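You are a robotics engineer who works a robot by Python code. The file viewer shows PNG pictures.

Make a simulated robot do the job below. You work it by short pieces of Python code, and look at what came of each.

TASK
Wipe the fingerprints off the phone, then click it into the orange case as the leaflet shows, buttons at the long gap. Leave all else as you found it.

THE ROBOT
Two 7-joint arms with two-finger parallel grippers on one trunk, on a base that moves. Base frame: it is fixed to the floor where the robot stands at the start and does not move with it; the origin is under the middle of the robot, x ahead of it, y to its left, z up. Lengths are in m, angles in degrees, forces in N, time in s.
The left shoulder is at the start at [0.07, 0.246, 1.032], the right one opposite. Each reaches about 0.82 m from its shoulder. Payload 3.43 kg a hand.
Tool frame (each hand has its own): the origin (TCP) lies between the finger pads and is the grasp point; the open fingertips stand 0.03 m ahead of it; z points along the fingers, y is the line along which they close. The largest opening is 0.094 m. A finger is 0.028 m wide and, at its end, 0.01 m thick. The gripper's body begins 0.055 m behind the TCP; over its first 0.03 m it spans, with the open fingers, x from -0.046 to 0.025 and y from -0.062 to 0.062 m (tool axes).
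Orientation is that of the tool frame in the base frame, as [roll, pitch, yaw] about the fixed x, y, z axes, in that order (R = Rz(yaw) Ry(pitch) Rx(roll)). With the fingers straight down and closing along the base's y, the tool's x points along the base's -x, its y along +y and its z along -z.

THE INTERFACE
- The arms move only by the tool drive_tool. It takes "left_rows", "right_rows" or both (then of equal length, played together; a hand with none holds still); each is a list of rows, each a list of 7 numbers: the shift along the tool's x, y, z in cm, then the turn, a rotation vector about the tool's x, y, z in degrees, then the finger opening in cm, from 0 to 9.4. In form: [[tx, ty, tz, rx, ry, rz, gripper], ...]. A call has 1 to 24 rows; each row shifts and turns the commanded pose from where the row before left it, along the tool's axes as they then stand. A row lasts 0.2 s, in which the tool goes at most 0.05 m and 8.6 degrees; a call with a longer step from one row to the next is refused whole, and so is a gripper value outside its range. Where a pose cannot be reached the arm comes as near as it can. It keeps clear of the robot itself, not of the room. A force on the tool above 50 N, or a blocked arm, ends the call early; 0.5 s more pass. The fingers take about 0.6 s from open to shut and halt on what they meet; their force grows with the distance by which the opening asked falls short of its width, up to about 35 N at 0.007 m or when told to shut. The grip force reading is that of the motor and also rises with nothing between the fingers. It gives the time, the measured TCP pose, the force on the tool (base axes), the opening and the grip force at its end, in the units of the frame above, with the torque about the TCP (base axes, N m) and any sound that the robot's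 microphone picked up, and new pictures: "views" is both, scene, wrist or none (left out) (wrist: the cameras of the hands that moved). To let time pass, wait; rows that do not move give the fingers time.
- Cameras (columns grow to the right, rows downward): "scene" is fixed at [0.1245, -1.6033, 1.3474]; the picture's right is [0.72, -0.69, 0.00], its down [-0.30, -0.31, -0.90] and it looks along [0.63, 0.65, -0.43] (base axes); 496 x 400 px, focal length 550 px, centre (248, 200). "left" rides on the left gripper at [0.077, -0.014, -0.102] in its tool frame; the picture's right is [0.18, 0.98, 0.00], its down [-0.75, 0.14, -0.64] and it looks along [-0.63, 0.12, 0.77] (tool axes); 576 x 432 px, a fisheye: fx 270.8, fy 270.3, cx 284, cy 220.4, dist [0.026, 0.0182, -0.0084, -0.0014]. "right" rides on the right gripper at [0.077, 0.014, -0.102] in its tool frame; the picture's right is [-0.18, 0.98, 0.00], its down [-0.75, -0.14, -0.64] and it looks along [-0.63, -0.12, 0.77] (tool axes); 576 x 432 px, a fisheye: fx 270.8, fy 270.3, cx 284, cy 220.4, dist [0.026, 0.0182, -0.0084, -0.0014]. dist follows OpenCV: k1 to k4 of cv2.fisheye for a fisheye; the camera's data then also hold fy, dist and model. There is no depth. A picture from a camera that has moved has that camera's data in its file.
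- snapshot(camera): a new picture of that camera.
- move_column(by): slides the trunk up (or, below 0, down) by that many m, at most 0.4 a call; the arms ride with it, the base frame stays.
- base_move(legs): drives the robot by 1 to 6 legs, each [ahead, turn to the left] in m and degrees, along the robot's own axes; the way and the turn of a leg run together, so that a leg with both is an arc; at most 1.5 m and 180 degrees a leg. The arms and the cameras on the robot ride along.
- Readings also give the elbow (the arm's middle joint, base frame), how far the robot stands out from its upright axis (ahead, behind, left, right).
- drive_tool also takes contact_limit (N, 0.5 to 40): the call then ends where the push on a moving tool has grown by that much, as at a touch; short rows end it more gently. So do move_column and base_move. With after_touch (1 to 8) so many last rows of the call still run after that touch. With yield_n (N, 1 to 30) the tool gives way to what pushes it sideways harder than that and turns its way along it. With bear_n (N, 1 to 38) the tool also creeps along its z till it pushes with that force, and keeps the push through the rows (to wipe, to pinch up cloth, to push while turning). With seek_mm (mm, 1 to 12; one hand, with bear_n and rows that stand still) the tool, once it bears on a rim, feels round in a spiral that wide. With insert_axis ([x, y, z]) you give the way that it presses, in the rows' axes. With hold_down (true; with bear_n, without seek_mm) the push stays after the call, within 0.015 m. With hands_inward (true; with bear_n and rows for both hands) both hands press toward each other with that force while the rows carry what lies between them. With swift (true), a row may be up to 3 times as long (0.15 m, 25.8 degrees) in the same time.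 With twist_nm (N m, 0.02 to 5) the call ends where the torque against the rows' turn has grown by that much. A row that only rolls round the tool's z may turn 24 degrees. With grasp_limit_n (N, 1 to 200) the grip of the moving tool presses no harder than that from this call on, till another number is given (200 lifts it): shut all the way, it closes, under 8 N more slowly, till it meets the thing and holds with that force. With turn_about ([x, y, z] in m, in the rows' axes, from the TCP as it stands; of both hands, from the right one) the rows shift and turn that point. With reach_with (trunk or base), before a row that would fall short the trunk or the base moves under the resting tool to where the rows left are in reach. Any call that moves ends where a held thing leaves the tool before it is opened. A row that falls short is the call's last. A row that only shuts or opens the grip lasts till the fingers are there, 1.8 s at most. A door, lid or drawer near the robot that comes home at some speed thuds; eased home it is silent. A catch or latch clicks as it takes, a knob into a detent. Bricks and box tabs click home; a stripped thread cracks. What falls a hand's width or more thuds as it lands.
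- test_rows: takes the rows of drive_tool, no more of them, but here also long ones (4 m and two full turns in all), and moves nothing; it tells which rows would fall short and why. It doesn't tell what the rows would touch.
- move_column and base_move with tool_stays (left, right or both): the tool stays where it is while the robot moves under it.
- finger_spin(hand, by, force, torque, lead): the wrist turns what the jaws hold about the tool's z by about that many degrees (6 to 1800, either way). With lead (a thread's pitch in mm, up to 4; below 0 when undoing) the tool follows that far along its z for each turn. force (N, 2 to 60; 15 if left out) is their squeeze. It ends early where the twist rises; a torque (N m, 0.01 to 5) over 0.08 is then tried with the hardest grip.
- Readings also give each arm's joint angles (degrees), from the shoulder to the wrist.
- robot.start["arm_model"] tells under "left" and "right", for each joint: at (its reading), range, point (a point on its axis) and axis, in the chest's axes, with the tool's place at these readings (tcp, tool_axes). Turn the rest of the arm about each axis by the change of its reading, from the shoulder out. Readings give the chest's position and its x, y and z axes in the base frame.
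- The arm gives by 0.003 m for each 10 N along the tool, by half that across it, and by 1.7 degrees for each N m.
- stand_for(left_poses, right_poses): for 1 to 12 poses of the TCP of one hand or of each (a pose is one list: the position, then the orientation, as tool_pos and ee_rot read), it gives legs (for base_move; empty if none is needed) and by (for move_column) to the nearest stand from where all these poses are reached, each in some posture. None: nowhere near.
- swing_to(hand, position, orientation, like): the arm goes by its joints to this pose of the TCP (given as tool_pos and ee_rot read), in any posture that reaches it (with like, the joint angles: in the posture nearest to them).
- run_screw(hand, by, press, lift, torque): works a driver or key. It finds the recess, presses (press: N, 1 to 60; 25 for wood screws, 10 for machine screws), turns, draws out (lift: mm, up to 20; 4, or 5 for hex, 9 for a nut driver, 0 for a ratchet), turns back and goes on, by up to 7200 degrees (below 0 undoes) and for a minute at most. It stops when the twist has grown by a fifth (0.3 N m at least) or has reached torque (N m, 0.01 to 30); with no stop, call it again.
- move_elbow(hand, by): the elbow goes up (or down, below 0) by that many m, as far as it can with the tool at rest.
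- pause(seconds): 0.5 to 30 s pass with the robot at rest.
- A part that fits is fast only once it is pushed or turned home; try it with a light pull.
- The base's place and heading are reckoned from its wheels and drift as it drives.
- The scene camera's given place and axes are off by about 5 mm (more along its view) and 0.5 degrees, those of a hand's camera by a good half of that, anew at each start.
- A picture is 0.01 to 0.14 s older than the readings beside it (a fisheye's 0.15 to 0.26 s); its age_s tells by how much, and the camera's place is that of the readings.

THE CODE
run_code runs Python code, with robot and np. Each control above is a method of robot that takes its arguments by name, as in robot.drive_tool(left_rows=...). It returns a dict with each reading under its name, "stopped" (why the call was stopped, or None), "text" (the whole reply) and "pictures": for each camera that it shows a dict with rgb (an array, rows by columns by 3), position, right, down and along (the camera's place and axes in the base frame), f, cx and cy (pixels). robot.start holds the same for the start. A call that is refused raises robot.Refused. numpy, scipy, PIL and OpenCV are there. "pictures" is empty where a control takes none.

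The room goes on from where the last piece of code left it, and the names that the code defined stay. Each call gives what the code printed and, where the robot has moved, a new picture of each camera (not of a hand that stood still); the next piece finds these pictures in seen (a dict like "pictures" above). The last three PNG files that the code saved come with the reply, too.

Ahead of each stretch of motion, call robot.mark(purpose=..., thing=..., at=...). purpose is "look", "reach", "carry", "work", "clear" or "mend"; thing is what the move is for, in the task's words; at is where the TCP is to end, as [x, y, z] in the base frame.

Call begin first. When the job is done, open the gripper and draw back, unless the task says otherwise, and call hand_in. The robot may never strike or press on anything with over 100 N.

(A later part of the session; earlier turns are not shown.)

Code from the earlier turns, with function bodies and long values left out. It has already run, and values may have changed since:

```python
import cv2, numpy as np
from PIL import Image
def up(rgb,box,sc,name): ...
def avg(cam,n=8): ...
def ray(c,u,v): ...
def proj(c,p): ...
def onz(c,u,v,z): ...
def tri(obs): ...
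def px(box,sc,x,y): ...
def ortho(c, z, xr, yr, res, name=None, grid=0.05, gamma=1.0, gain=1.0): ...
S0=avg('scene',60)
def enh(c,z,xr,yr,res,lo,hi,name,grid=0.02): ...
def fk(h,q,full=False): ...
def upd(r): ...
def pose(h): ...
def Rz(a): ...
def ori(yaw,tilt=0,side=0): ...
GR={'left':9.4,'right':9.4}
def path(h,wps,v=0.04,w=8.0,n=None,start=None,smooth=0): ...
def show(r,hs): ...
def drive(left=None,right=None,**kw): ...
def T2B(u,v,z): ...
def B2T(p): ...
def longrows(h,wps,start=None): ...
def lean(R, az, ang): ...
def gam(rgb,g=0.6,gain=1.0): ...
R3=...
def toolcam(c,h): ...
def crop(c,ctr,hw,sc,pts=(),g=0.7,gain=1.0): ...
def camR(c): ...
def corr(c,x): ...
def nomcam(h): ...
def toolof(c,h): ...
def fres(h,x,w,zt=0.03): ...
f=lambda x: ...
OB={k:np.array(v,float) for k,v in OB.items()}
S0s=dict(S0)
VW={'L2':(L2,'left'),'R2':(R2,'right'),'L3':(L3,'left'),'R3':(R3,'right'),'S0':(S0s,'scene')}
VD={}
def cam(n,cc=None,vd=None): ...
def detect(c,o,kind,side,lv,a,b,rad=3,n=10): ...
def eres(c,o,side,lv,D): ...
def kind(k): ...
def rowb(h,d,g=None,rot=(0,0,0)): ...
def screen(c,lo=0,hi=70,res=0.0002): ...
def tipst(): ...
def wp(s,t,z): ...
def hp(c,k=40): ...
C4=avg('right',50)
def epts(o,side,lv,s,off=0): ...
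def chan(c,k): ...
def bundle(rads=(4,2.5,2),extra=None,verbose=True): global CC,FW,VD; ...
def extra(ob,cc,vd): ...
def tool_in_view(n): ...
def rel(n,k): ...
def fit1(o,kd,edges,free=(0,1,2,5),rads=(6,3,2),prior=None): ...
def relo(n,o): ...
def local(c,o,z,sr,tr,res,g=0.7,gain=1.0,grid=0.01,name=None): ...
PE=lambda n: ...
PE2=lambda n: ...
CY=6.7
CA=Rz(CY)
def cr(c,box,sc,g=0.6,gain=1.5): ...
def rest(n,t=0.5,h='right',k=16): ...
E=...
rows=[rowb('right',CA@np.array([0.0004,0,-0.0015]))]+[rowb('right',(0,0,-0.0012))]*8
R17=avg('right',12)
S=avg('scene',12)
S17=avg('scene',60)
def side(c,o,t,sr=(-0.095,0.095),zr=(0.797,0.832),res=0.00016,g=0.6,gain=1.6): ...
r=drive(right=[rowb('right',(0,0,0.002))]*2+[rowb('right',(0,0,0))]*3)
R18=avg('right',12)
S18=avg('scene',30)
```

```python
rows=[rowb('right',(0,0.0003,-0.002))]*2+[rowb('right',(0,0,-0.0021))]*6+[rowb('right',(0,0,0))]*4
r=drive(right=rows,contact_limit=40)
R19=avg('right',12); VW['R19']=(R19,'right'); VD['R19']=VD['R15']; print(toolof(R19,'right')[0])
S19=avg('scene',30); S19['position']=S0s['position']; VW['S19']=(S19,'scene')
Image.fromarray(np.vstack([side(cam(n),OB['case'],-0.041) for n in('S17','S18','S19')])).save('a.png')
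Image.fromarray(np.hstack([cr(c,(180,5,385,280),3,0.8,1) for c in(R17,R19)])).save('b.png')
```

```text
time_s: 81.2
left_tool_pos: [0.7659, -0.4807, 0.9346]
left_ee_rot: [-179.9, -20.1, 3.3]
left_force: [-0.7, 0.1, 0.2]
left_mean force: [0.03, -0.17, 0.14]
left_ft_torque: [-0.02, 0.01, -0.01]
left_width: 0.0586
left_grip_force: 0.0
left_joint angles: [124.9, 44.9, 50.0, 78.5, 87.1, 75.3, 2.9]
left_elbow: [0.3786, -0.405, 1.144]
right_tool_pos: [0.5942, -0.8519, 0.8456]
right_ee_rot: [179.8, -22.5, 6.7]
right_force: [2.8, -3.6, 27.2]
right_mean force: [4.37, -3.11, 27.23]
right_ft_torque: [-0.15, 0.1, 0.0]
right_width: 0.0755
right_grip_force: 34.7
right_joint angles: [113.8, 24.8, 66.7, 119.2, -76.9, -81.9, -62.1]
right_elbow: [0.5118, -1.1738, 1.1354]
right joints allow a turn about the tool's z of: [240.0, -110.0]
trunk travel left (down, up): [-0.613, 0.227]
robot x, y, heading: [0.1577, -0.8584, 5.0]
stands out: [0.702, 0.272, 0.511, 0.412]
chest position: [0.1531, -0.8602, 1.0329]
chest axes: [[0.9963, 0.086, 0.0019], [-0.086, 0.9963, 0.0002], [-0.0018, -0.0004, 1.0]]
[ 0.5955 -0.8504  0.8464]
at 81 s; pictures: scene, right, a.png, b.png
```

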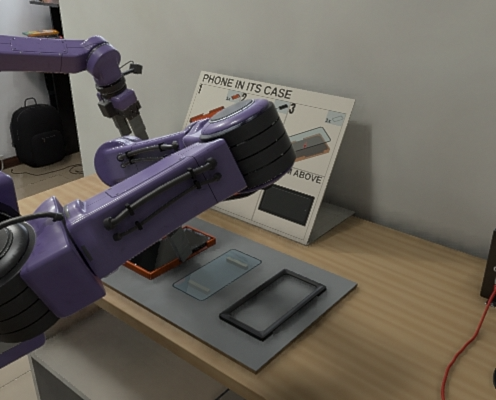

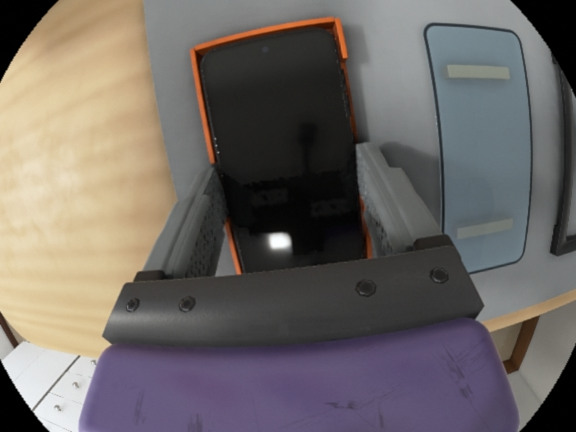

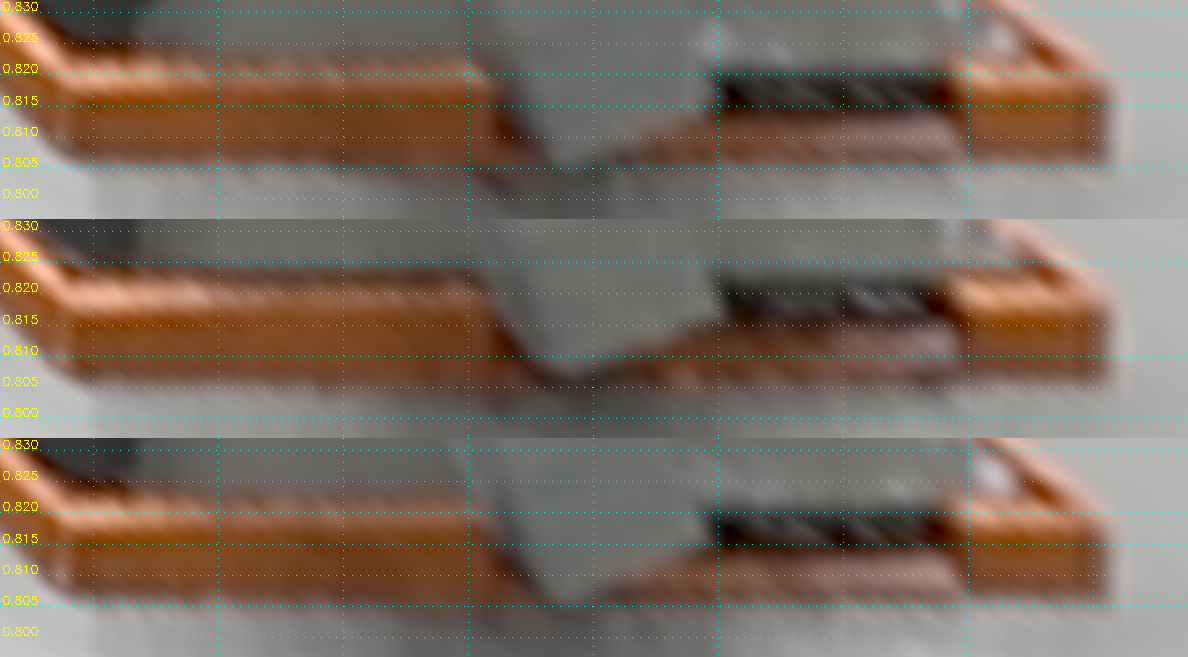

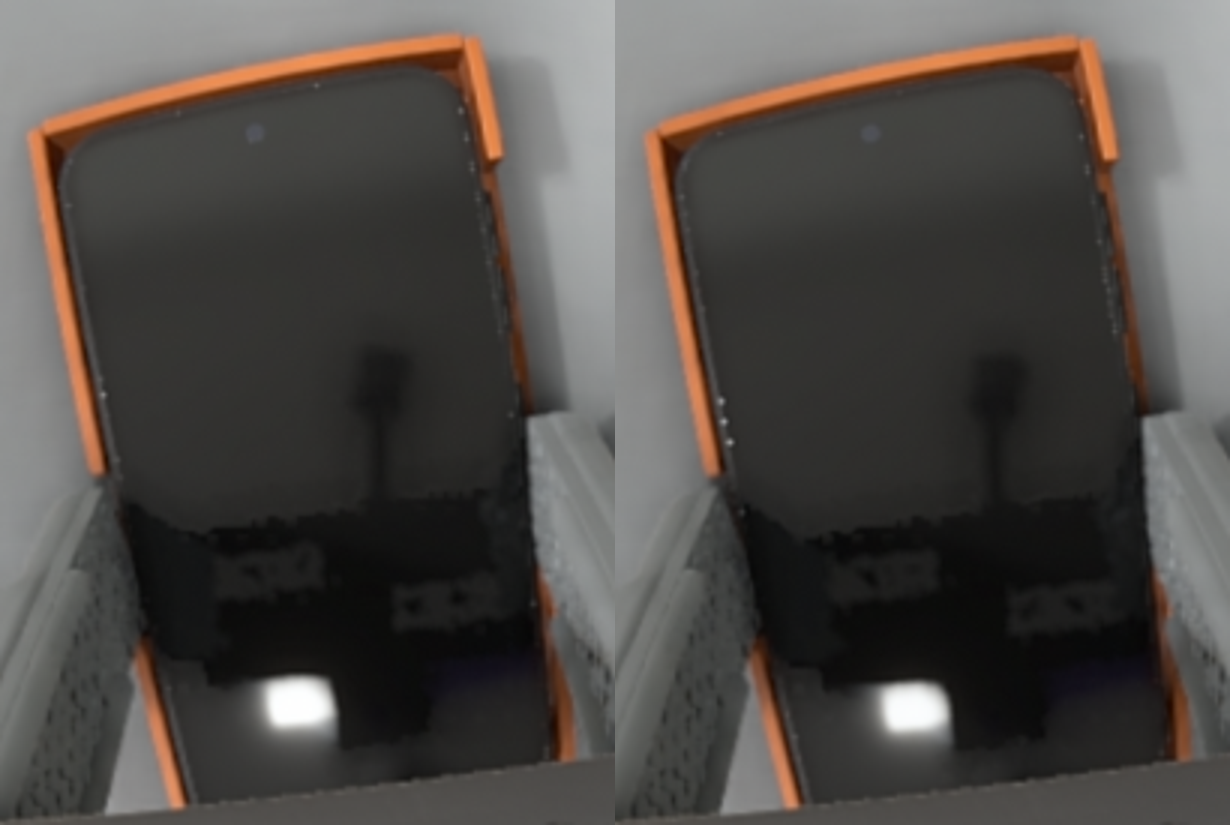

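```python
robot.mark(purpose='clear',thing='phone',at=[0.596,-0.852,0.847])
r=drive(right=[rowb('right',(0,0,0.006))]*2+[rowb('right',(0,0,0)),rowb('right',(0,0,0),9.3),rowb('right',(0,0,0),9.3),rowb('right',(0,0,0),9.3)])
R20=avg('right',16); VW['R20']=(R20,'right'); VD['R20']=VD['R15']; print(toolof(R20,'right')[0])
S20=avg('scene',40); S20['position']=S0s['position']; VW['S20']=(S20,'scene')
Image.fromarray(np.vstack([side(cam(n),OB['case'],-0.041) for n in('S17','S19','S20')])).save('a.png')
Image.fromarray(np.hstack([cr(c,(180,5,385,280),3,0.7,1) for c in(R19,R20)])).save('b.png')
```

```text
time_s: 82.7
left_tool_pos: [0.7673, -0.4805, 0.9333]
left_ee_rot: [-179.8, -20.0, 3.2]
left_force: [0.4, -0.5, 0.7]
left_mean force: [-0.07, -0.04, 0.11]
left_ft_torque: [-0.02, -0.02, 0.0]
left_width: 0.0586
left_grip_force: 0.0
left_joint angles: [124.9, 44.8, 50.0, 78.5, 87.2, 75.4, 2.9]
left_elbow: [0.3786, -0.405, 1.144]
right_tool_pos: [0.5957, -0.8513, 0.845]
right_ee_rot: [179.8, -21.6, 6.6]
right_force: [0.4, -0.2, 0.5]
right_mean force: [-0.18, -0.28, 0.32]
right_ft_torque: [-0.04, 0.02, -0.03]
right_width: 0.0932
right_grip_force: 0.2
right_joint angles: [114.2, 24.8, 66.6, 119.0, -75.9, -81.7, -62.8]
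right_elbow: [0.5099, -1.1748, 1.1335]
right joints allow a turn about the tool's z of: [280.0, -110.0]
trunk travel left (down, up): [-0.613, 0.227]
robot x, y, heading: [0.1577, -0.8584, 5.0]
stands out: [0.704, 0.272, 0.511, 0.411]
chest position: [0.156, -0.8615, 1.0341]
chest axes: [[0.9963, 0.0861, -0.0002], [-0.0861, 0.9963, -0.0001], [0.0002, 0.0001, 1.0]]
[ 0.5968 -0.8517  0.8443]
at 83 s; pictures: scene, right, a.png, b.png
```

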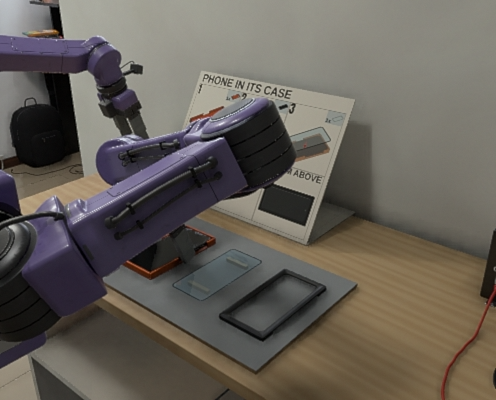

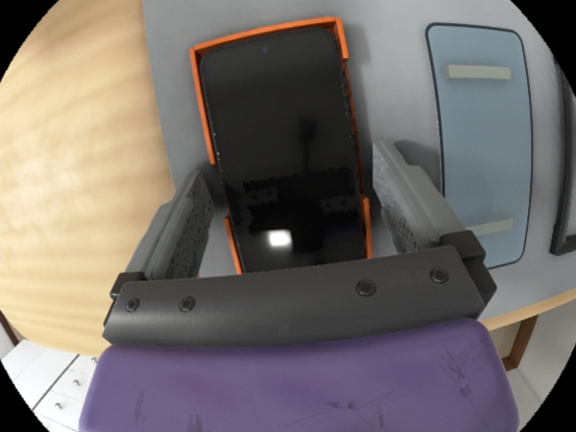

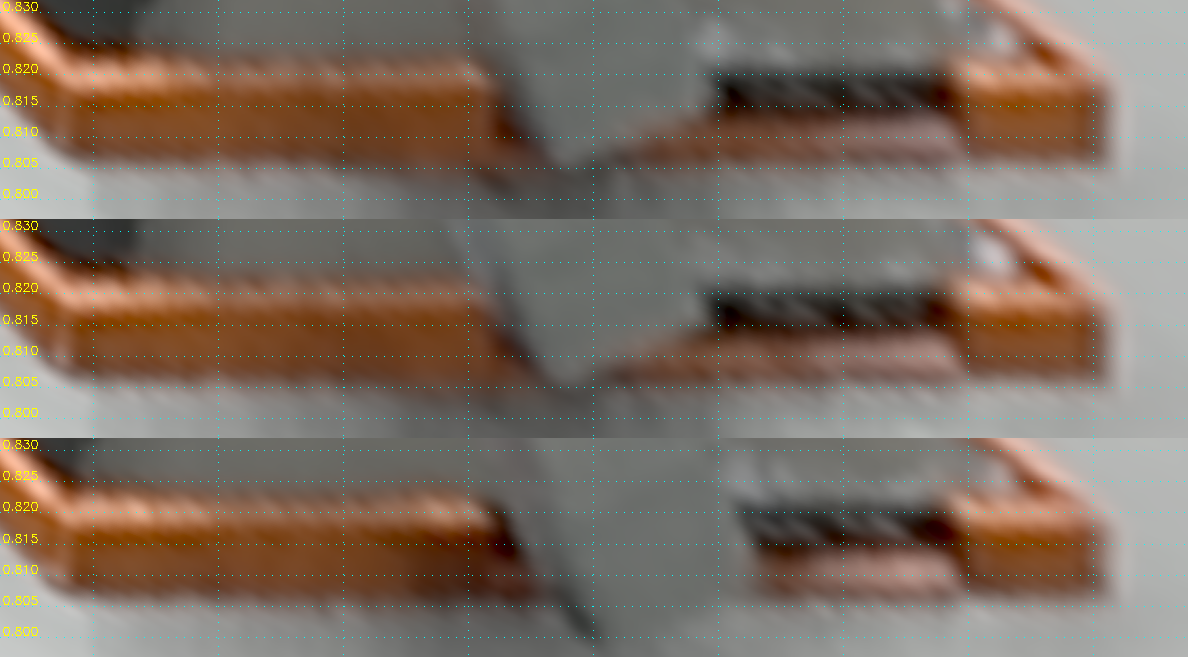

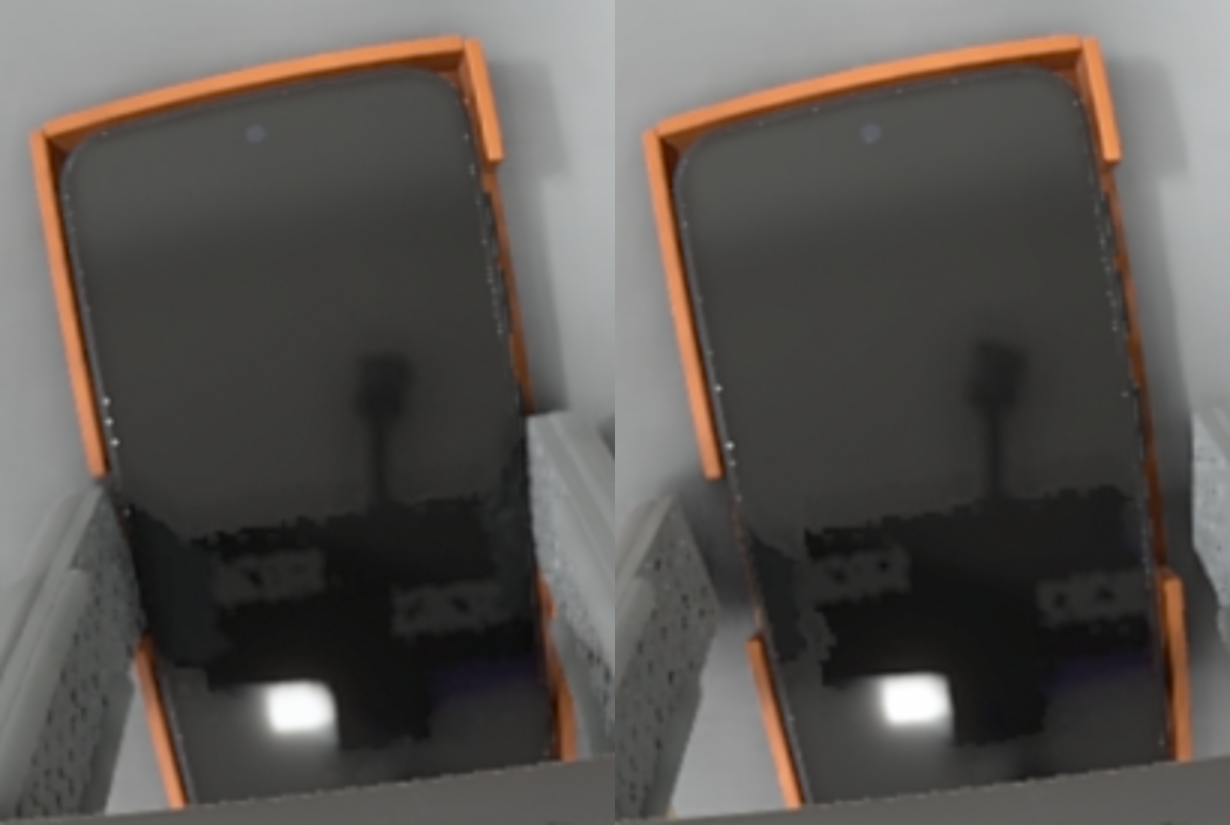

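```python
CCEN=np.array([0.6066,-0.8508,0])
robot.mark(purpose='work',thing='phone into the orange case',at=[0.6066,-0.8508,0.847])
rows=path('right',[(CCEN+CA@np.array([-0.009,0,0.858]),ori(CY,17),9.3),(CCEN+CA@np.array([-0.005,0,0.861]),ori(CY,9),9.3),(CCEN+CA@np.array([-0.001,0,0.858]),ori(CY,1),5.0),(CCEN+CA@np.array([0,0,0.855]),ori(CY,0),4.0),(CCEN+CA@np.array([0,0,0.8535]),ori(CY,0),4.0)],w=8.5)
r=upd(robot.drive_tool(right_rows=rows)); GR['right']=4.0; print(r['stopped'],r['right_tool_pos'],r['right_force'],r['right_width'],r.get('heard'))
r=drive(right=[rowb('right',(0,0,-0.0025))]*8+[rowb('right',(0,0,0))]*3,contact_limit=40)
def look(i,prev):
    Rr=avg('right',12); VW['R%d'%i]=(Rr,'right'); print(toolof(Rr,'right')[0])
    S=avg('scene',30); S['position']=S0s['position']; VW['S%d'%i]=(S,'scene')
    Image.fromarray(np.vstack([side(cam(n),OB['case'],-0.041) for n in list(prev)+['S%d'%i]])).save('a.png')
look(21,['S20'])
```

```text
None [0.6073, -0.8513, 0.8542] [-0.6, 0.0, -0.8] 0.0403 None
time_s: 86.6
left_tool_pos: [0.7668, -0.4803, 0.9333]
left_ee_rot: [-179.8, -20.0, 3.2]
left_force: [-0.3, 0.3, -0.5]
left_mean force: [-0.15, 0.06, -0.24]
left_ft_torque: [0.0, 0.0, 0.03]
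left_width: 0.0586
left_grip_force: 0.0
left_joint angles: [125.0, 44.8, 50.0, 78.4, 87.2, 75.5, 2.8]
left_elbow: [0.3799, -0.4051, 1.1473]
right_tool_pos: [0.608, -0.8525, 0.8503]
right_ee_rot: [180.0, -0.2, 6.9]
right_force: [-2.2, -0.1, 3.4]
right_mean force: [2.69, -3.14, 39.69]
right_ft_torque: [-0.1, 0.06, -0.04]
right_width: 0.0404
right_grip_force: 0.6
right_joint angles: [109.6, 23.2, 70.5, 102.1, -47.9, -89.9, -81.6]
right_elbow: [0.5161, -1.1676, 1.1156]
right joints allow a turn about the tool's z of: [270.0, -130.0]
trunk travel left (down, up): [-0.614, 0.226]
robot x, y, heading: [0.1576, -0.8584, 5.0]
stands out: [0.703, 0.272, 0.511, 0.402]
chest position: [0.1561, -0.8602, 1.0327]
chest axes: [[0.9963, 0.0863, 0.0003], [-0.0863, 0.9963, -0.0001], [-0.0004, 0.0001, 1.0]]
stopped in row 10 (right hand): the force on the tool changed by as much as was asked; the commanded pose now lies on the row's line, as far along as the tool got
[ 0.6077 -0.8508  0.8502]
at 87 s; pictures: scene, right, a.png
```

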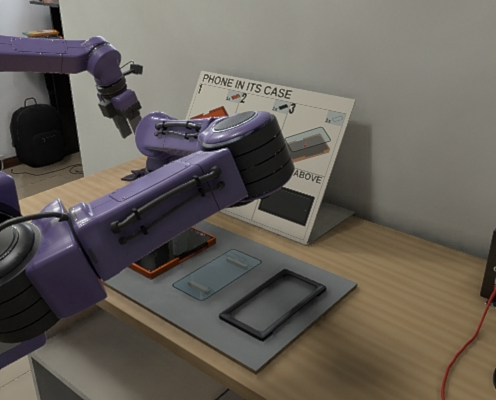

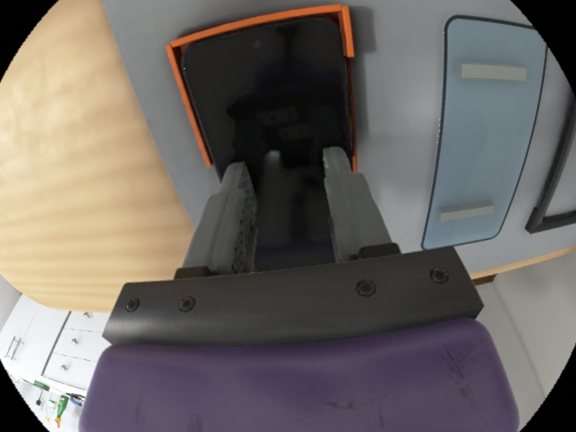

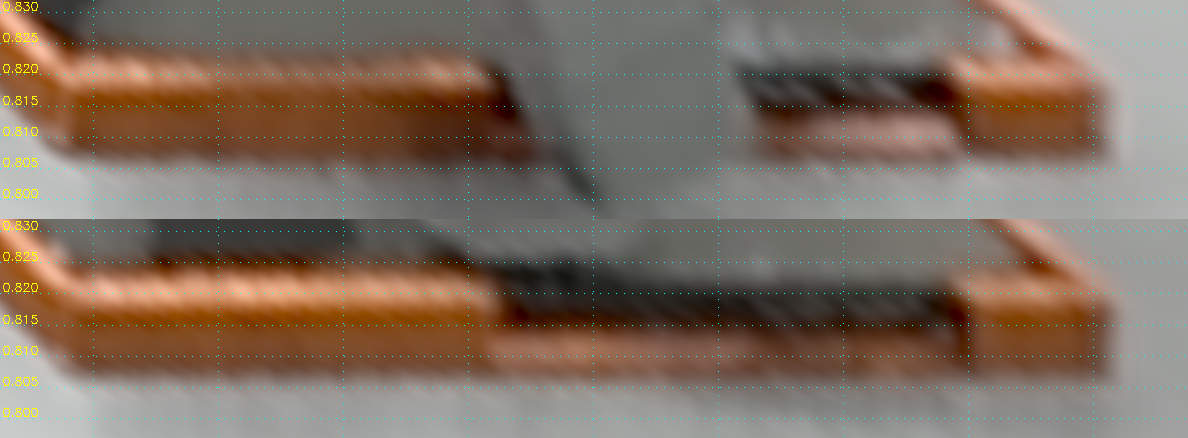

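```python
VW['R21']=(avg('right',40),'right')
local(cam('R21'),OB['case'],0.819,(0.0,0.095),(-0.052,0.052),0.0001,g=0.55,name='a.png',grid=0.005)
# leaflet rectified
src=np.float32([[201,70.5],[354.5,99],[307,244],[161.8,189.5]]); dst=np.float32([[0,0],[1260,0],[1260,891],[0,891]])
Image.fromarray(gam(cv2.warpPerspective(S0['rgb'].astype(np.float32),cv2.getPerspectiveTransform(src,dst),(1260,891),flags=cv2.INTER_LANCZOS4),0.8,1.2).astype(np.uint8)).save('b.png')
Image.fromarray(np.hstack([cr(R3,(25,350,105,432),7,0.7,1),cr(C4,(490,320,570,402),7,0.7,1)])).save('c.png')
```

```text
at 87 s; pictures: a.png, b.png, c.png
```

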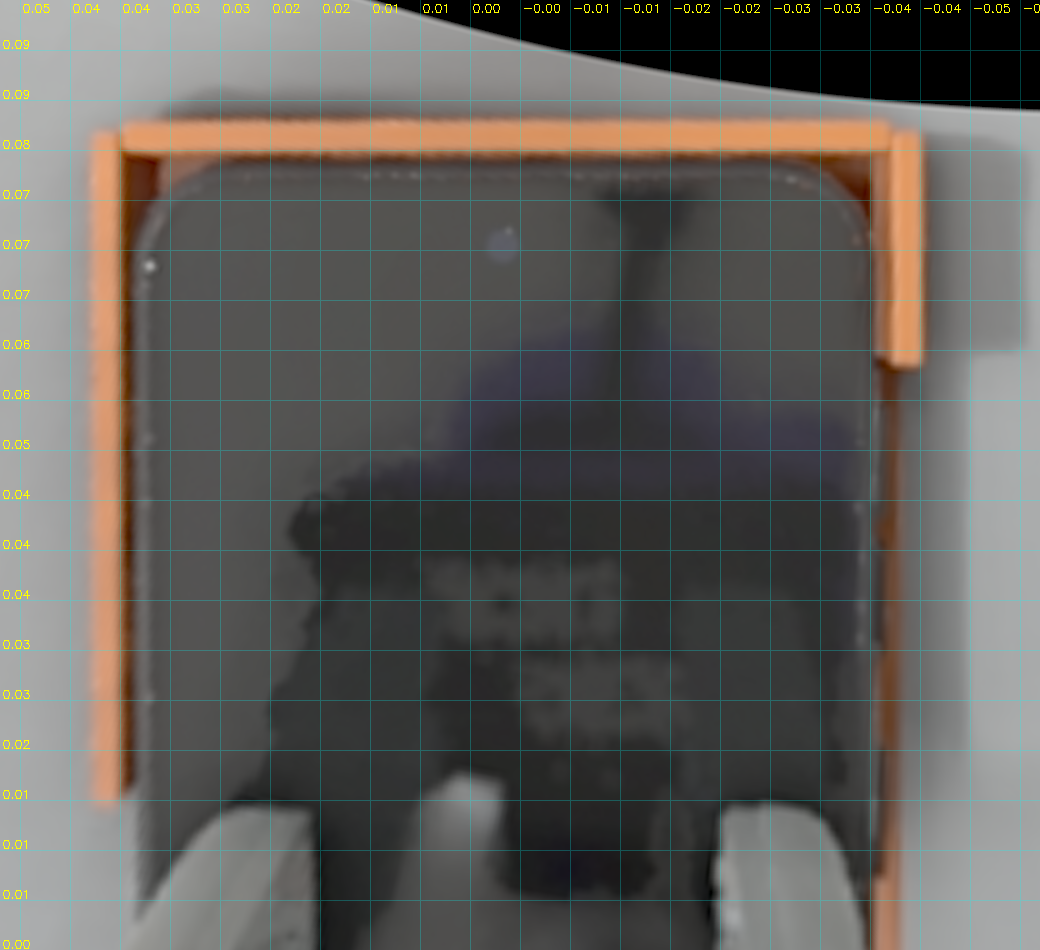

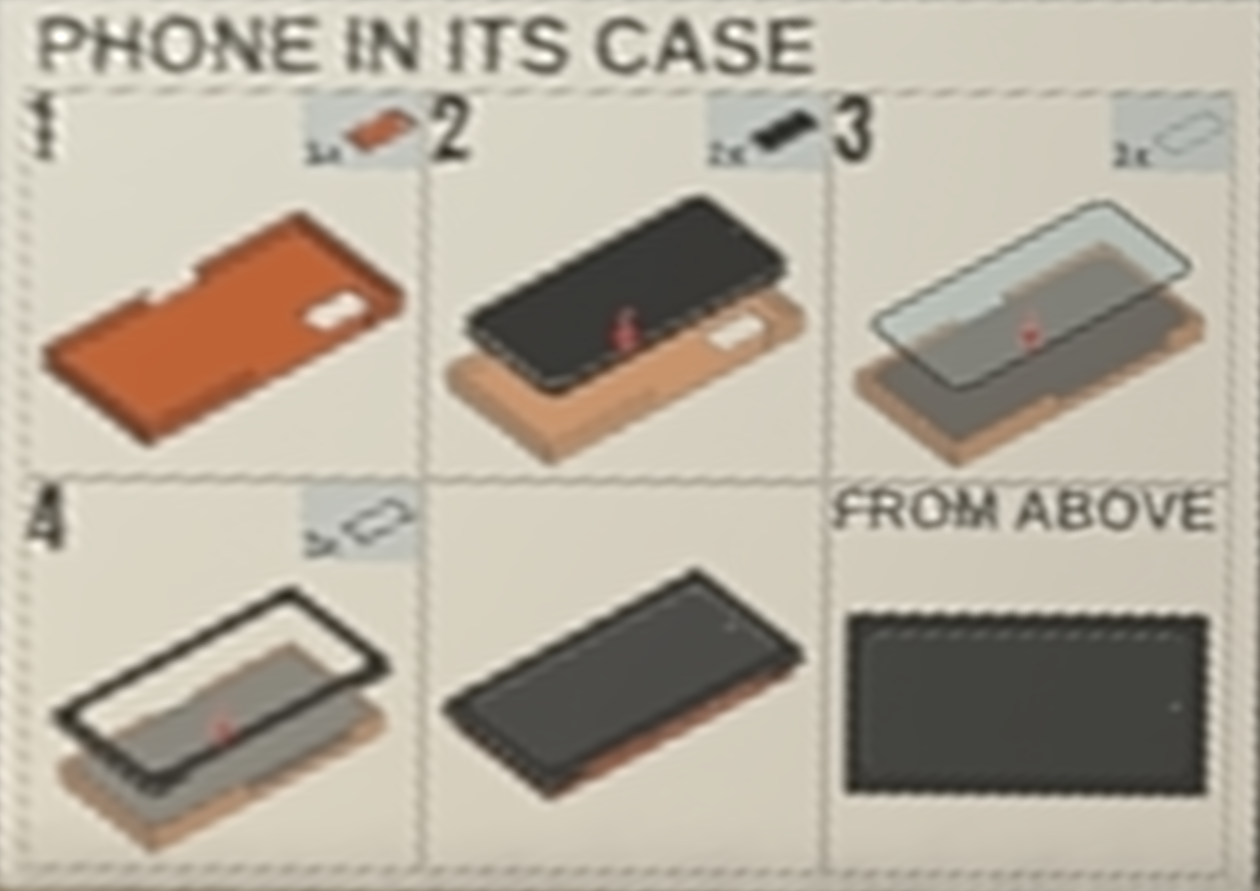

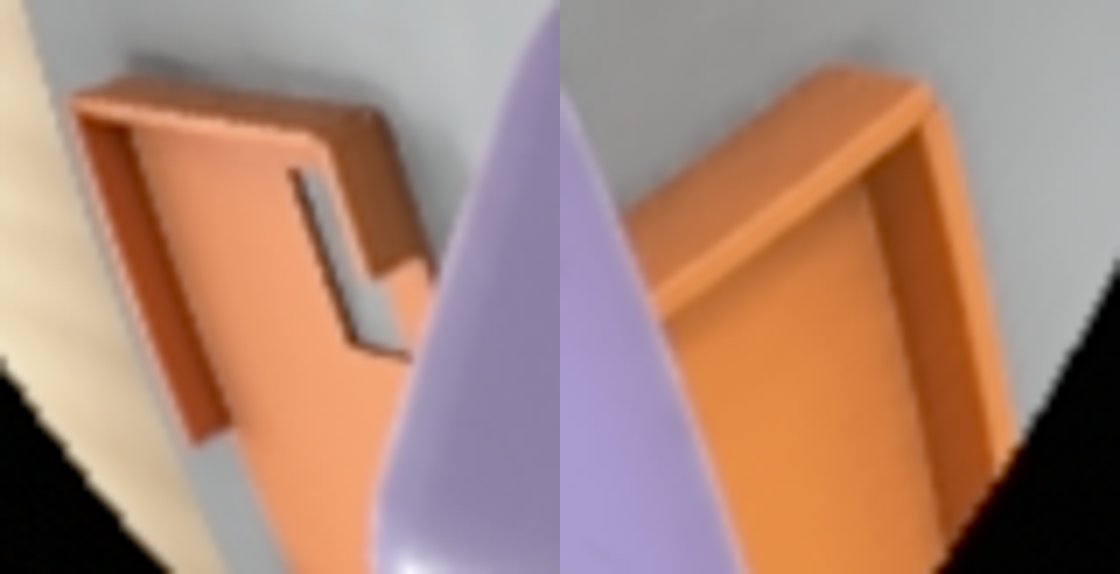

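```python
GC=np.array([0.621,-0.9764,0])
robot.mark(purpose='reach',thing='screen glass',at=[0.621,-0.9764,0.8425])
rows=path('right',[((0.609,-0.856,0.866),ori(CY),4.5),((0.618,-0.95,0.872),ori(CY),8.0,0.035),(GC+[0,0.003,0.862],ori(CY),8.8),(GC+[0,0,0.853],ori(CY),8.8,0.006)],smooth=1)
r=upd(robot.drive_tool(right_rows=rows)); GR['right']=8.8; print(r['stopped'],r.get('heard'))
rest('R22',k=30)
S=avg('scene',30); S['position']=S0s['position']; VW['S22']=(S,'scene')
Image.fromarray(np.vstack([side(cam('R22'),OB['case'],-0.041,gain=1.1),side(cam('R2'),OB['case'],-0.041,gain=1),side(cam('S22'),OB['case'],-0.041)])).save('a.png')
Image.fromarray(cr(VW['R22'][0],(10,70,170,260),6,0.6,1)).save('b.png')
```

```text
None None
88.8 [0.6216, -0.9743, 0.8514] [180.0, -0.1, 6.9] [-0.26, -0.04, -0.24] [0.0, 0.02, 0.0] 0.0883 None
[ 0.6193 -0.9752  0.8515]
at 89 s; pictures: scene, right, a.png, b.png
```

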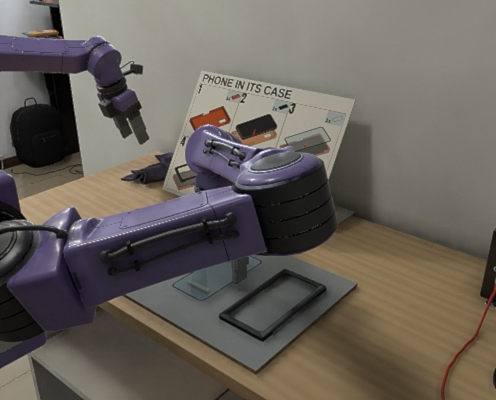

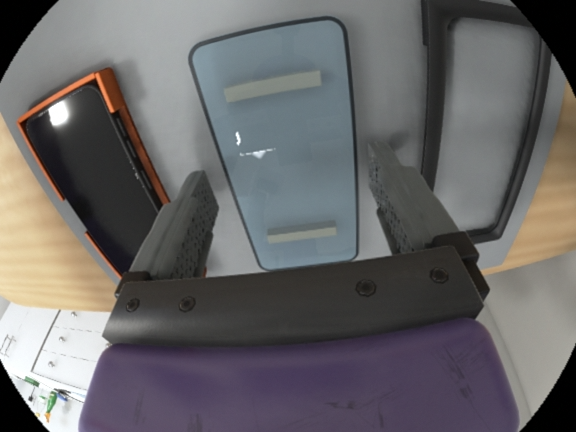

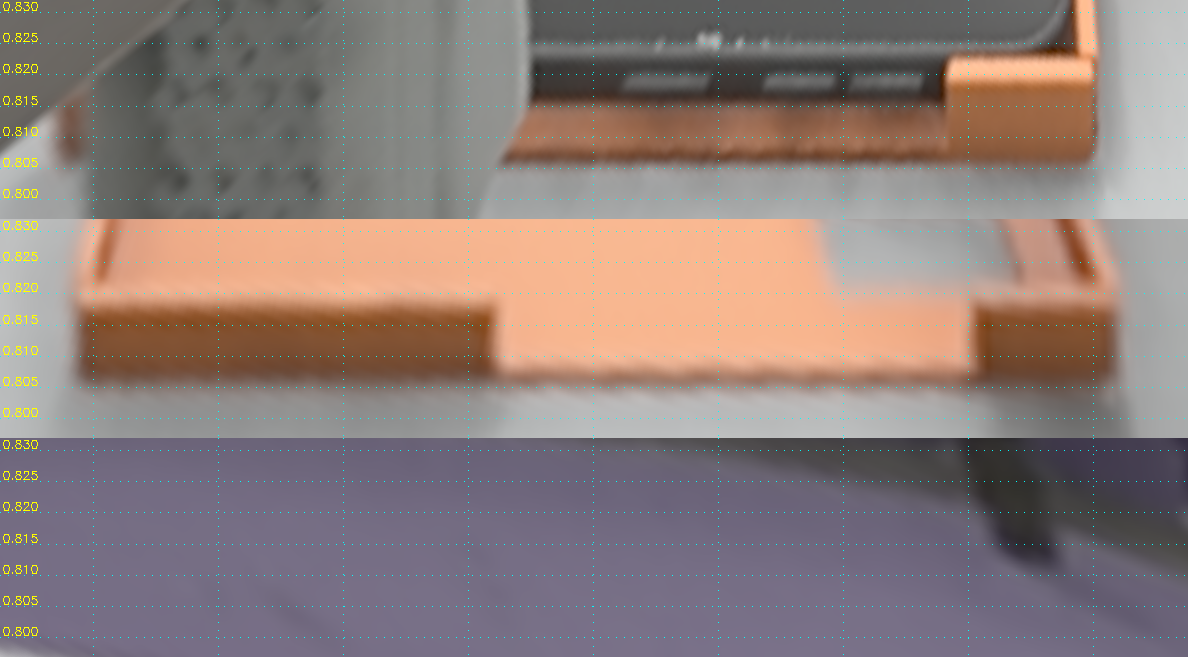

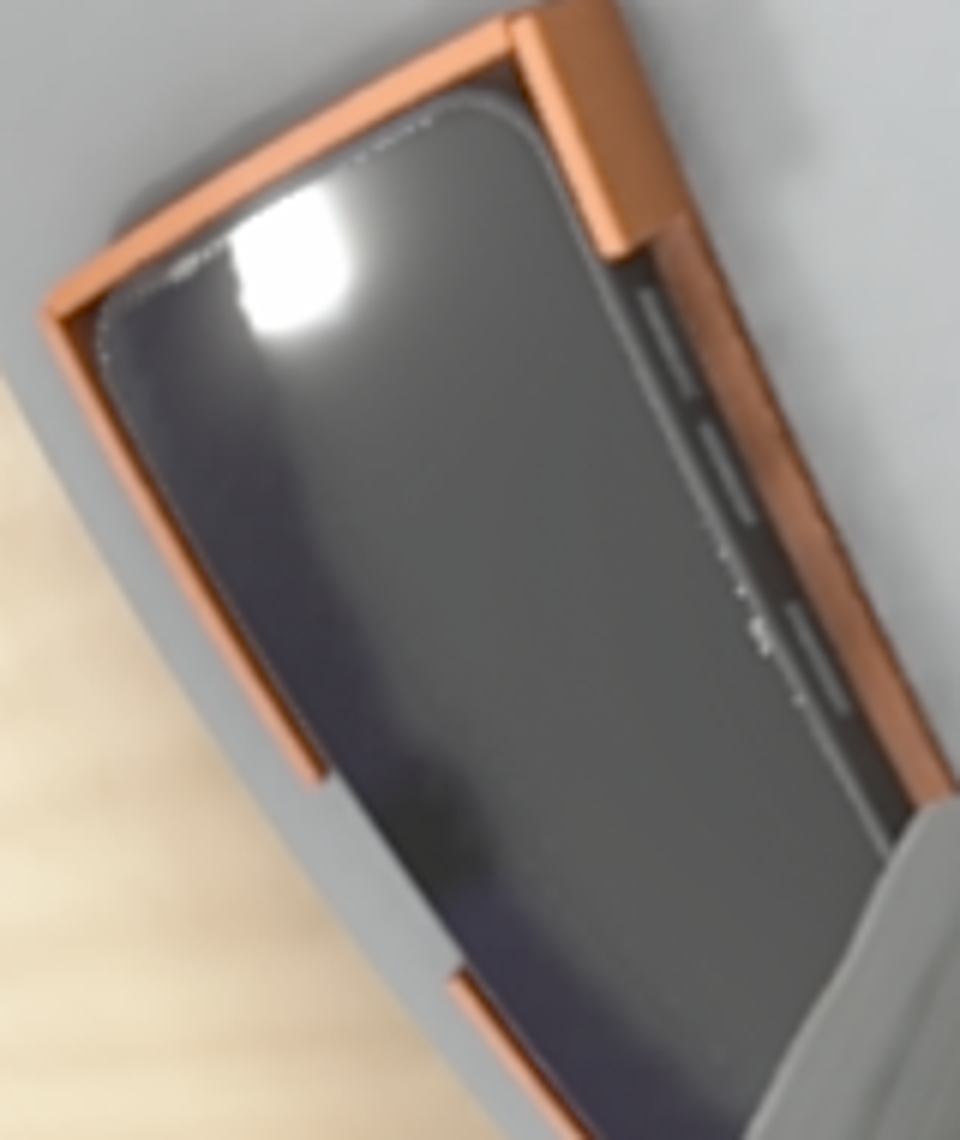

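```python
n='R22'
OB['case2']=OB['case'].copy(); OB['case2'][0]-=0.001
E+=[(n,'glass','l','t',-.06,.065),(n,'glass','r','t',-.06,.065),(n,'glass','f','t',-.025,.025),(n,'glass','n','t',-.025,.025),(n,'mat','l','t',0.0,0.12),
(n,'frame','l','b',.068,.078),(n,'frame','r','t',-.06,.06),
(n,'case2','l','t',.025,.078),(n,'case2','l','t',-.06,-.025),(n,'case2','r','b',.0,.078),(n,'case2','f','t',-.035,.035)]
def extra2(ob,cc,vd): return np.r_[extra(ob,cc,vd)[:-2],(ob['case'][3:]-ob['case2'][3:])/1e-4]
bundle((5,2),extra2)
for k in('glass','case2','frame'): print(k,relo(n,OB[k]))
local(cam(n),OB['glass'],OB['glass'][5],(-0.095,0.095),(-0.06,0.06),0.00018,g=0.8,name='a.png');
local(cam(n),OB['case2'],0.8188,(-0.095,0.095),(-0.06,0.06),0.00018,g=0.8,name='b.png');
Image.fromarray(np.vstack([side(cam(v),OB['frame'],0.045,gain=1.3) for v in('R22','R15','L2')]+[side(cam('S0'),OB['frame'],-0.045,gain=2)]+[side(cam(v),OB['glass'],0.0373,gain=1) for v in('R15',)])).save('c.png')
```

```text
mat [ 0.6214 -0.9755  6.7609  0.2811  0.4001  0.8047  0.8    -0.0002]
case [ 0.6068 -0.8511  6.7977  0.1691  0.0839  0.8174  0.8062  0.    ]
glass [ 0.6207 -0.9766  6.8119  0.1597  0.0732  0.8147  0.811  -0.0001]
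frame [ 0.6367 -1.0997  6.7183  0.176   0.0902  0.8123  0.8058  0.    ]
phone [ 0.9132 -1.123   1.9382  0.1628  0.0761  0.8052  0.7996  0.0024]
phone2 [ 0.5817 -0.6214 79.8196  0.1628  0.0761  0.8051  0.7996  0.0024]
case2 [ 0.6056 -0.8509  7.3351  0.1691  0.084   0.8176  0.8061  0.    ]
{'left': array([-0.0032, -0.0015, -0.0048, -0.0029, -0.0021, -0.0072]), 'right': array([-0.0012, -0.0013,  0.0064,  0.0021, -0.0054, -0.0064]), 'scene': array([ 0.0102,  0.002 ,  0.0071,  0.0006, -0.0096, -0.0015])} 0.013454269452807028
{'L2': [0.2, -0.3, -0.7, -0.8, 0.9, -2.9], 'R2': [0.5, 0.0, -0.2, -0.3, -0.5, 0.8], 'L3': [-0.2, 0.3, 0.1, -0.7, -0.7, 2.3], 'R3': [0.1, -0.1, -0.5, 0.1, 0.1, -0.4], 'R4': [-0.4, 0.4, 1.1, -1.4, -0.6, -0.3], 'R8': [-0.0, 0.3, -0.4, -0.4, -0.0, -0.0], 'L8': [0.3, -0.2, 0.1, 1.3, 0.2, 1.0], 'R15': [-0.0, -1.1, -0.1, 0.9, 1.2, 0.6], 'R22': [-0.2, -0.6, 0.0, 8.5, -0.9, -1.0]}
('R3', 'mat', 'l', 't', 0.03, 0.13) 10 0.51 0.51
('L3', 'mat', 'l', 't', 0.06, 0.13) 8 -0.13 0.47
('L2', 'case', 'f', 't', -0.035, 0.035) 10 -0.55 0.16
('R2', 'case', 'f', 't', -0.035, 0.035) 10 0.45 0.2
('R4', 'phone', 'l', -0.001, -0.065, 0.065) 10 -0.1 0.63
('R22', 'glass', 'l', 't', -0.06, 0.065) 10 -0.25 0.4
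('R22', 'glass', 'n', 't', -0.025, 0.025) 10 0.51 0.1
('R22', 'mat', 'l', 't', 0.0, 0.12) 9 -0.5 0.41
('R22', 'frame', 'r', 't', -0.06, 0.06) 10 0.11 0.44
('R22', 'case2', 'l', 't', 0.025, 0.078) 10 0.46 0.11
('R22', 'case2', 'f', 't', -0.035, 0.035) 10 -0.02 0.47
glass [-0.     -0.0016 -0.0358 -0.0724]
case2 [ 0.      0.1249 -0.0328  0.4508]
frame [ 0.001  -0.1258 -0.0381 -0.1659]
at 89 s; pictures: a.png, b.png, c.png
```

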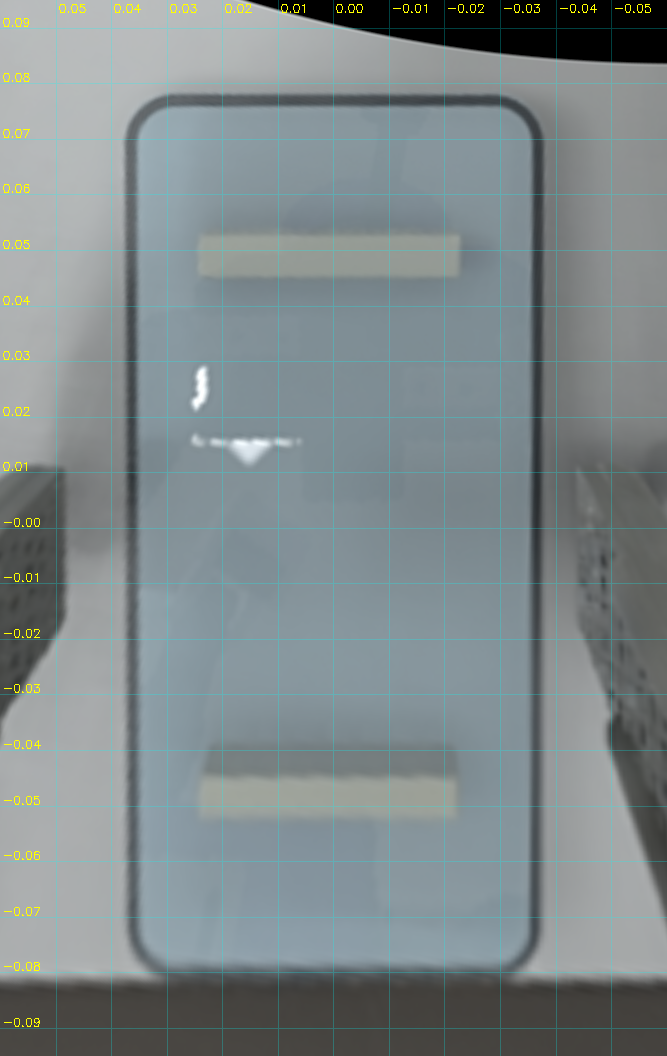

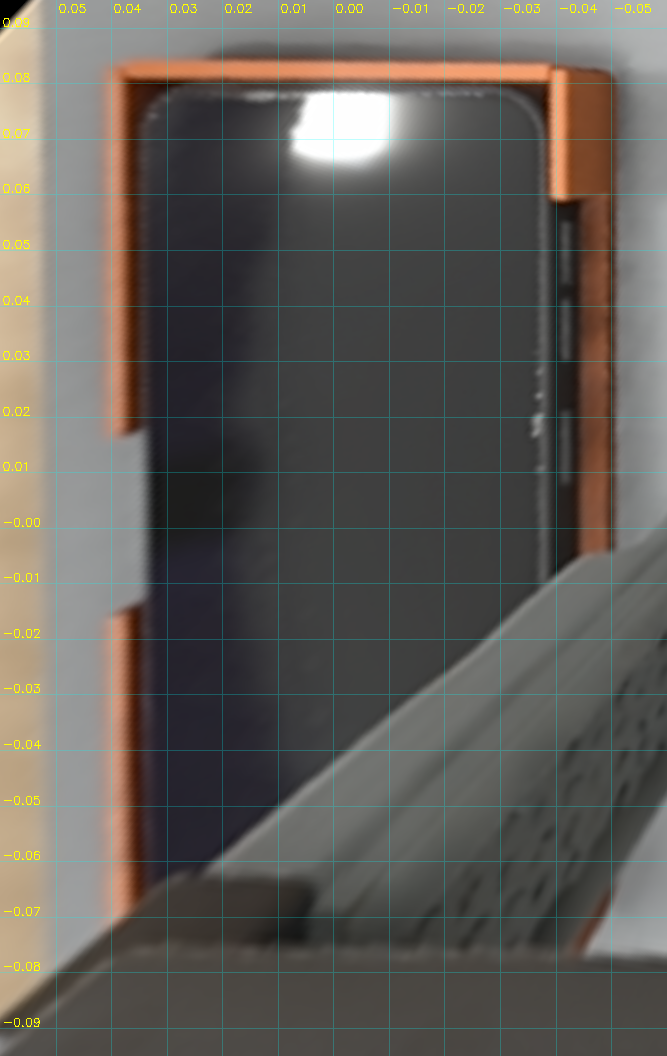

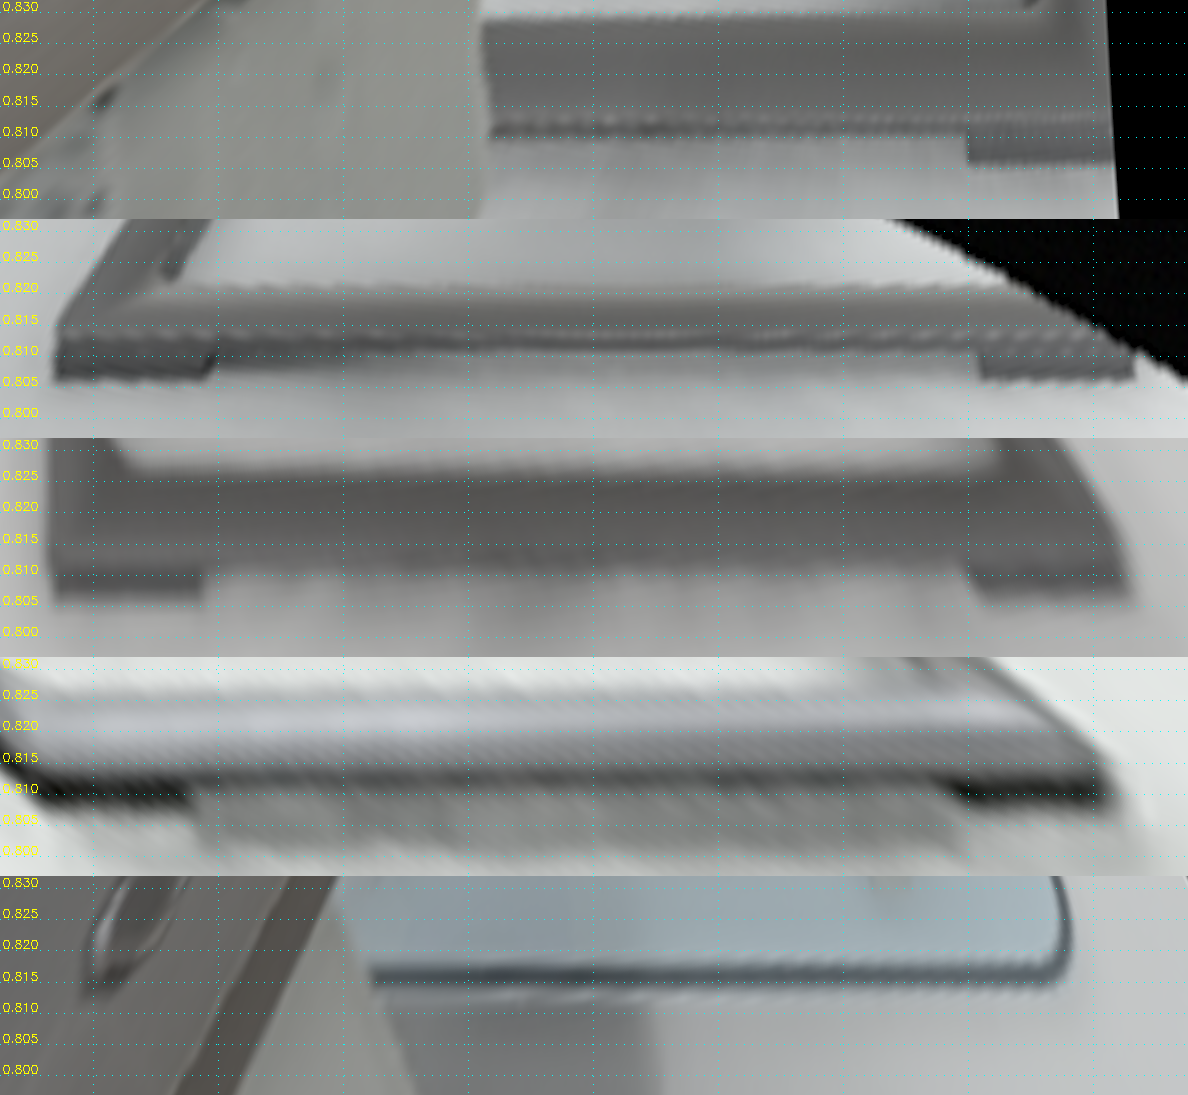

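```python
VD['R22']=np.zeros(6)
GE=lambda n:[(n,'l','t',-.06,-.03),(n,'l','t',.02,.065),(n,'r','t',-.06,-.03),(n,'r','t',.02,.065),(n,'f','t',-.025,.025),(n,'n','t',-.025,.025)]
g=fit1(OB['glass'],'glass',GE('R22'),free=(0,1,2,3,5),rads=(10,4,2)); print(g,relo('R22',g))
g=fit1(g,'glass',GE('R22'),free=(0,1,2,3,5,7),rads=(4,2)); print(g,relo('R22',g))
bundle((9,3,2),extra2)
for k in('glass','case2','frame'): print(k,relo(n,OB[k]))
Image.fromarray(np.hstack([local(cam(v),OB['glass'],OB['glass'][5],(-0.095,0.095),(-0.045,0.045),0.00028,g=0.8) for v in('R22','R15','R2','L2')])).save('a.png')
```

```text
[(('R22', 'l'), 14, 0.03, 0.04), (('R22', 'l'), 14, -0.01, 0.3), (('R22', 'r'), 14, 0.06, 0.1), (('R22', 'r'), 14, -0.09, 0.32), (('R22', 'f'), 13, 0.0, 0.08), (('R22', 'n'), 14, 0.04, 0.33)]
[ 0.6163 -0.9771  6.8447  0.1586  0.0732  0.815   0.8114 -0.0001] [-0.0031 -0.0016 -0.0365 -0.0314]
[(('R22', 'l'), 14, 0.05, 0.05), (('R22', 'l'), 14, -0.03, 0.29), (('R22', 'r'), 14, 0.04, 0.08), (('R22', 'r'), 14, -0.06, 0.3), (('R22', 'f'), 13, 0.0, 0.09), (('R22', 'n'), 14, 0.04, 0.33)]
[ 0.6163 -0.9772  6.8439  0.1587  0.0732  0.815   0.8114  0.001 ] [-0.0032 -0.0016 -0.0365 -0.0321]
mat [ 0.621  -0.9756  6.758   0.2813  0.4003  0.8047  0.8    -0.0003]
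case [ 0.6065 -0.8512  6.7779  0.1691  0.0839  0.8174  0.8061  0.    ]
glass [ 0.6204 -0.9766  6.7728  0.1594  0.0733  0.8145  0.811   0.    ]
frame [ 0.6363 -1.1     6.7439  0.1759  0.0902  0.8125  0.8055 -0.    ]
phone [ 0.9131 -1.123   1.9568  0.1629  0.0761  0.8052  0.7995  0.0021]
phone2 [ 0.5816 -0.6214 79.8064  0.1629  0.0761  0.8051  0.7995  0.0021]
case2 [ 0.6076 -0.8502  6.9031  0.1691  0.084   0.8178  0.806   0.    ]
{'left': array([-0.0031, -0.0015, -0.0048, -0.0024, -0.0027, -0.0071]), 'right': array([-0.0012, -0.0014,  0.0063,  0.0015, -0.0057, -0.0063]), 'scene': array([ 0.0101,  0.0025,  0.0065,  0.001 , -0.0097, -0.0016])} 0.013463761699435861
{'L2': [0.3, -0.3, -0.7, -0.3, 0.8, -3.3], 'R2': [0.8, 0.1, -0.1, -0.5, -0.5, 0.7], 'L3': [-0.2, 0.4, 0.0, -1.0, -0.6, 2.7], 'R3': [0.1, 0.0, -0.5, 0.2, 0.4, -1.0], 'R4': [-0.3, 0.5, 1.1, -1.5, -0.6, -0.4], 'R8': [-0.0, 0.3, -0.3, -0.4, -0.0, -0.0], 'L8': [0.3, -0.1, 0.1, 0.9, 0.3, 1.1], 'R15': [0.1, -0.7, 0.2, 1.4, 0.5, 0.4], 'R22': [-0.6, -2.6, -1.6, 2.2, -0.5, -0.1]}
('R3', 'mat', 'l', 't', 0.03, 0.13) 10 0.52 0.52
('L3', 'mat', 'l', 't', 0.06, 0.13) 8 -0.12 0.49
('L2', 'case', 'f', 't', -0.035, 0.035) 10 -0.59 0.15
('R2', 'case', 'f', 't', -0.035, 0.035) 10 0.42 0.19
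('R4', 'phone', 'l', -0.001, -0.065, 0.065) 10 -0.1 0.63
('R22', 'glass', 'f', 't', -0.025, 0.025) 3 0.04 0.11
('R22', 'case2', 'f', 't', -0.035, 0.035) 10 0.04 0.44
glass [-0.0024 -0.0016 -0.0364 -0.0875]
case2 [-0.      0.1254 -0.0331  0.0427]
frame [-0.0013 -0.126  -0.0384 -0.1165]
at 89 s; pictures: a.png
```

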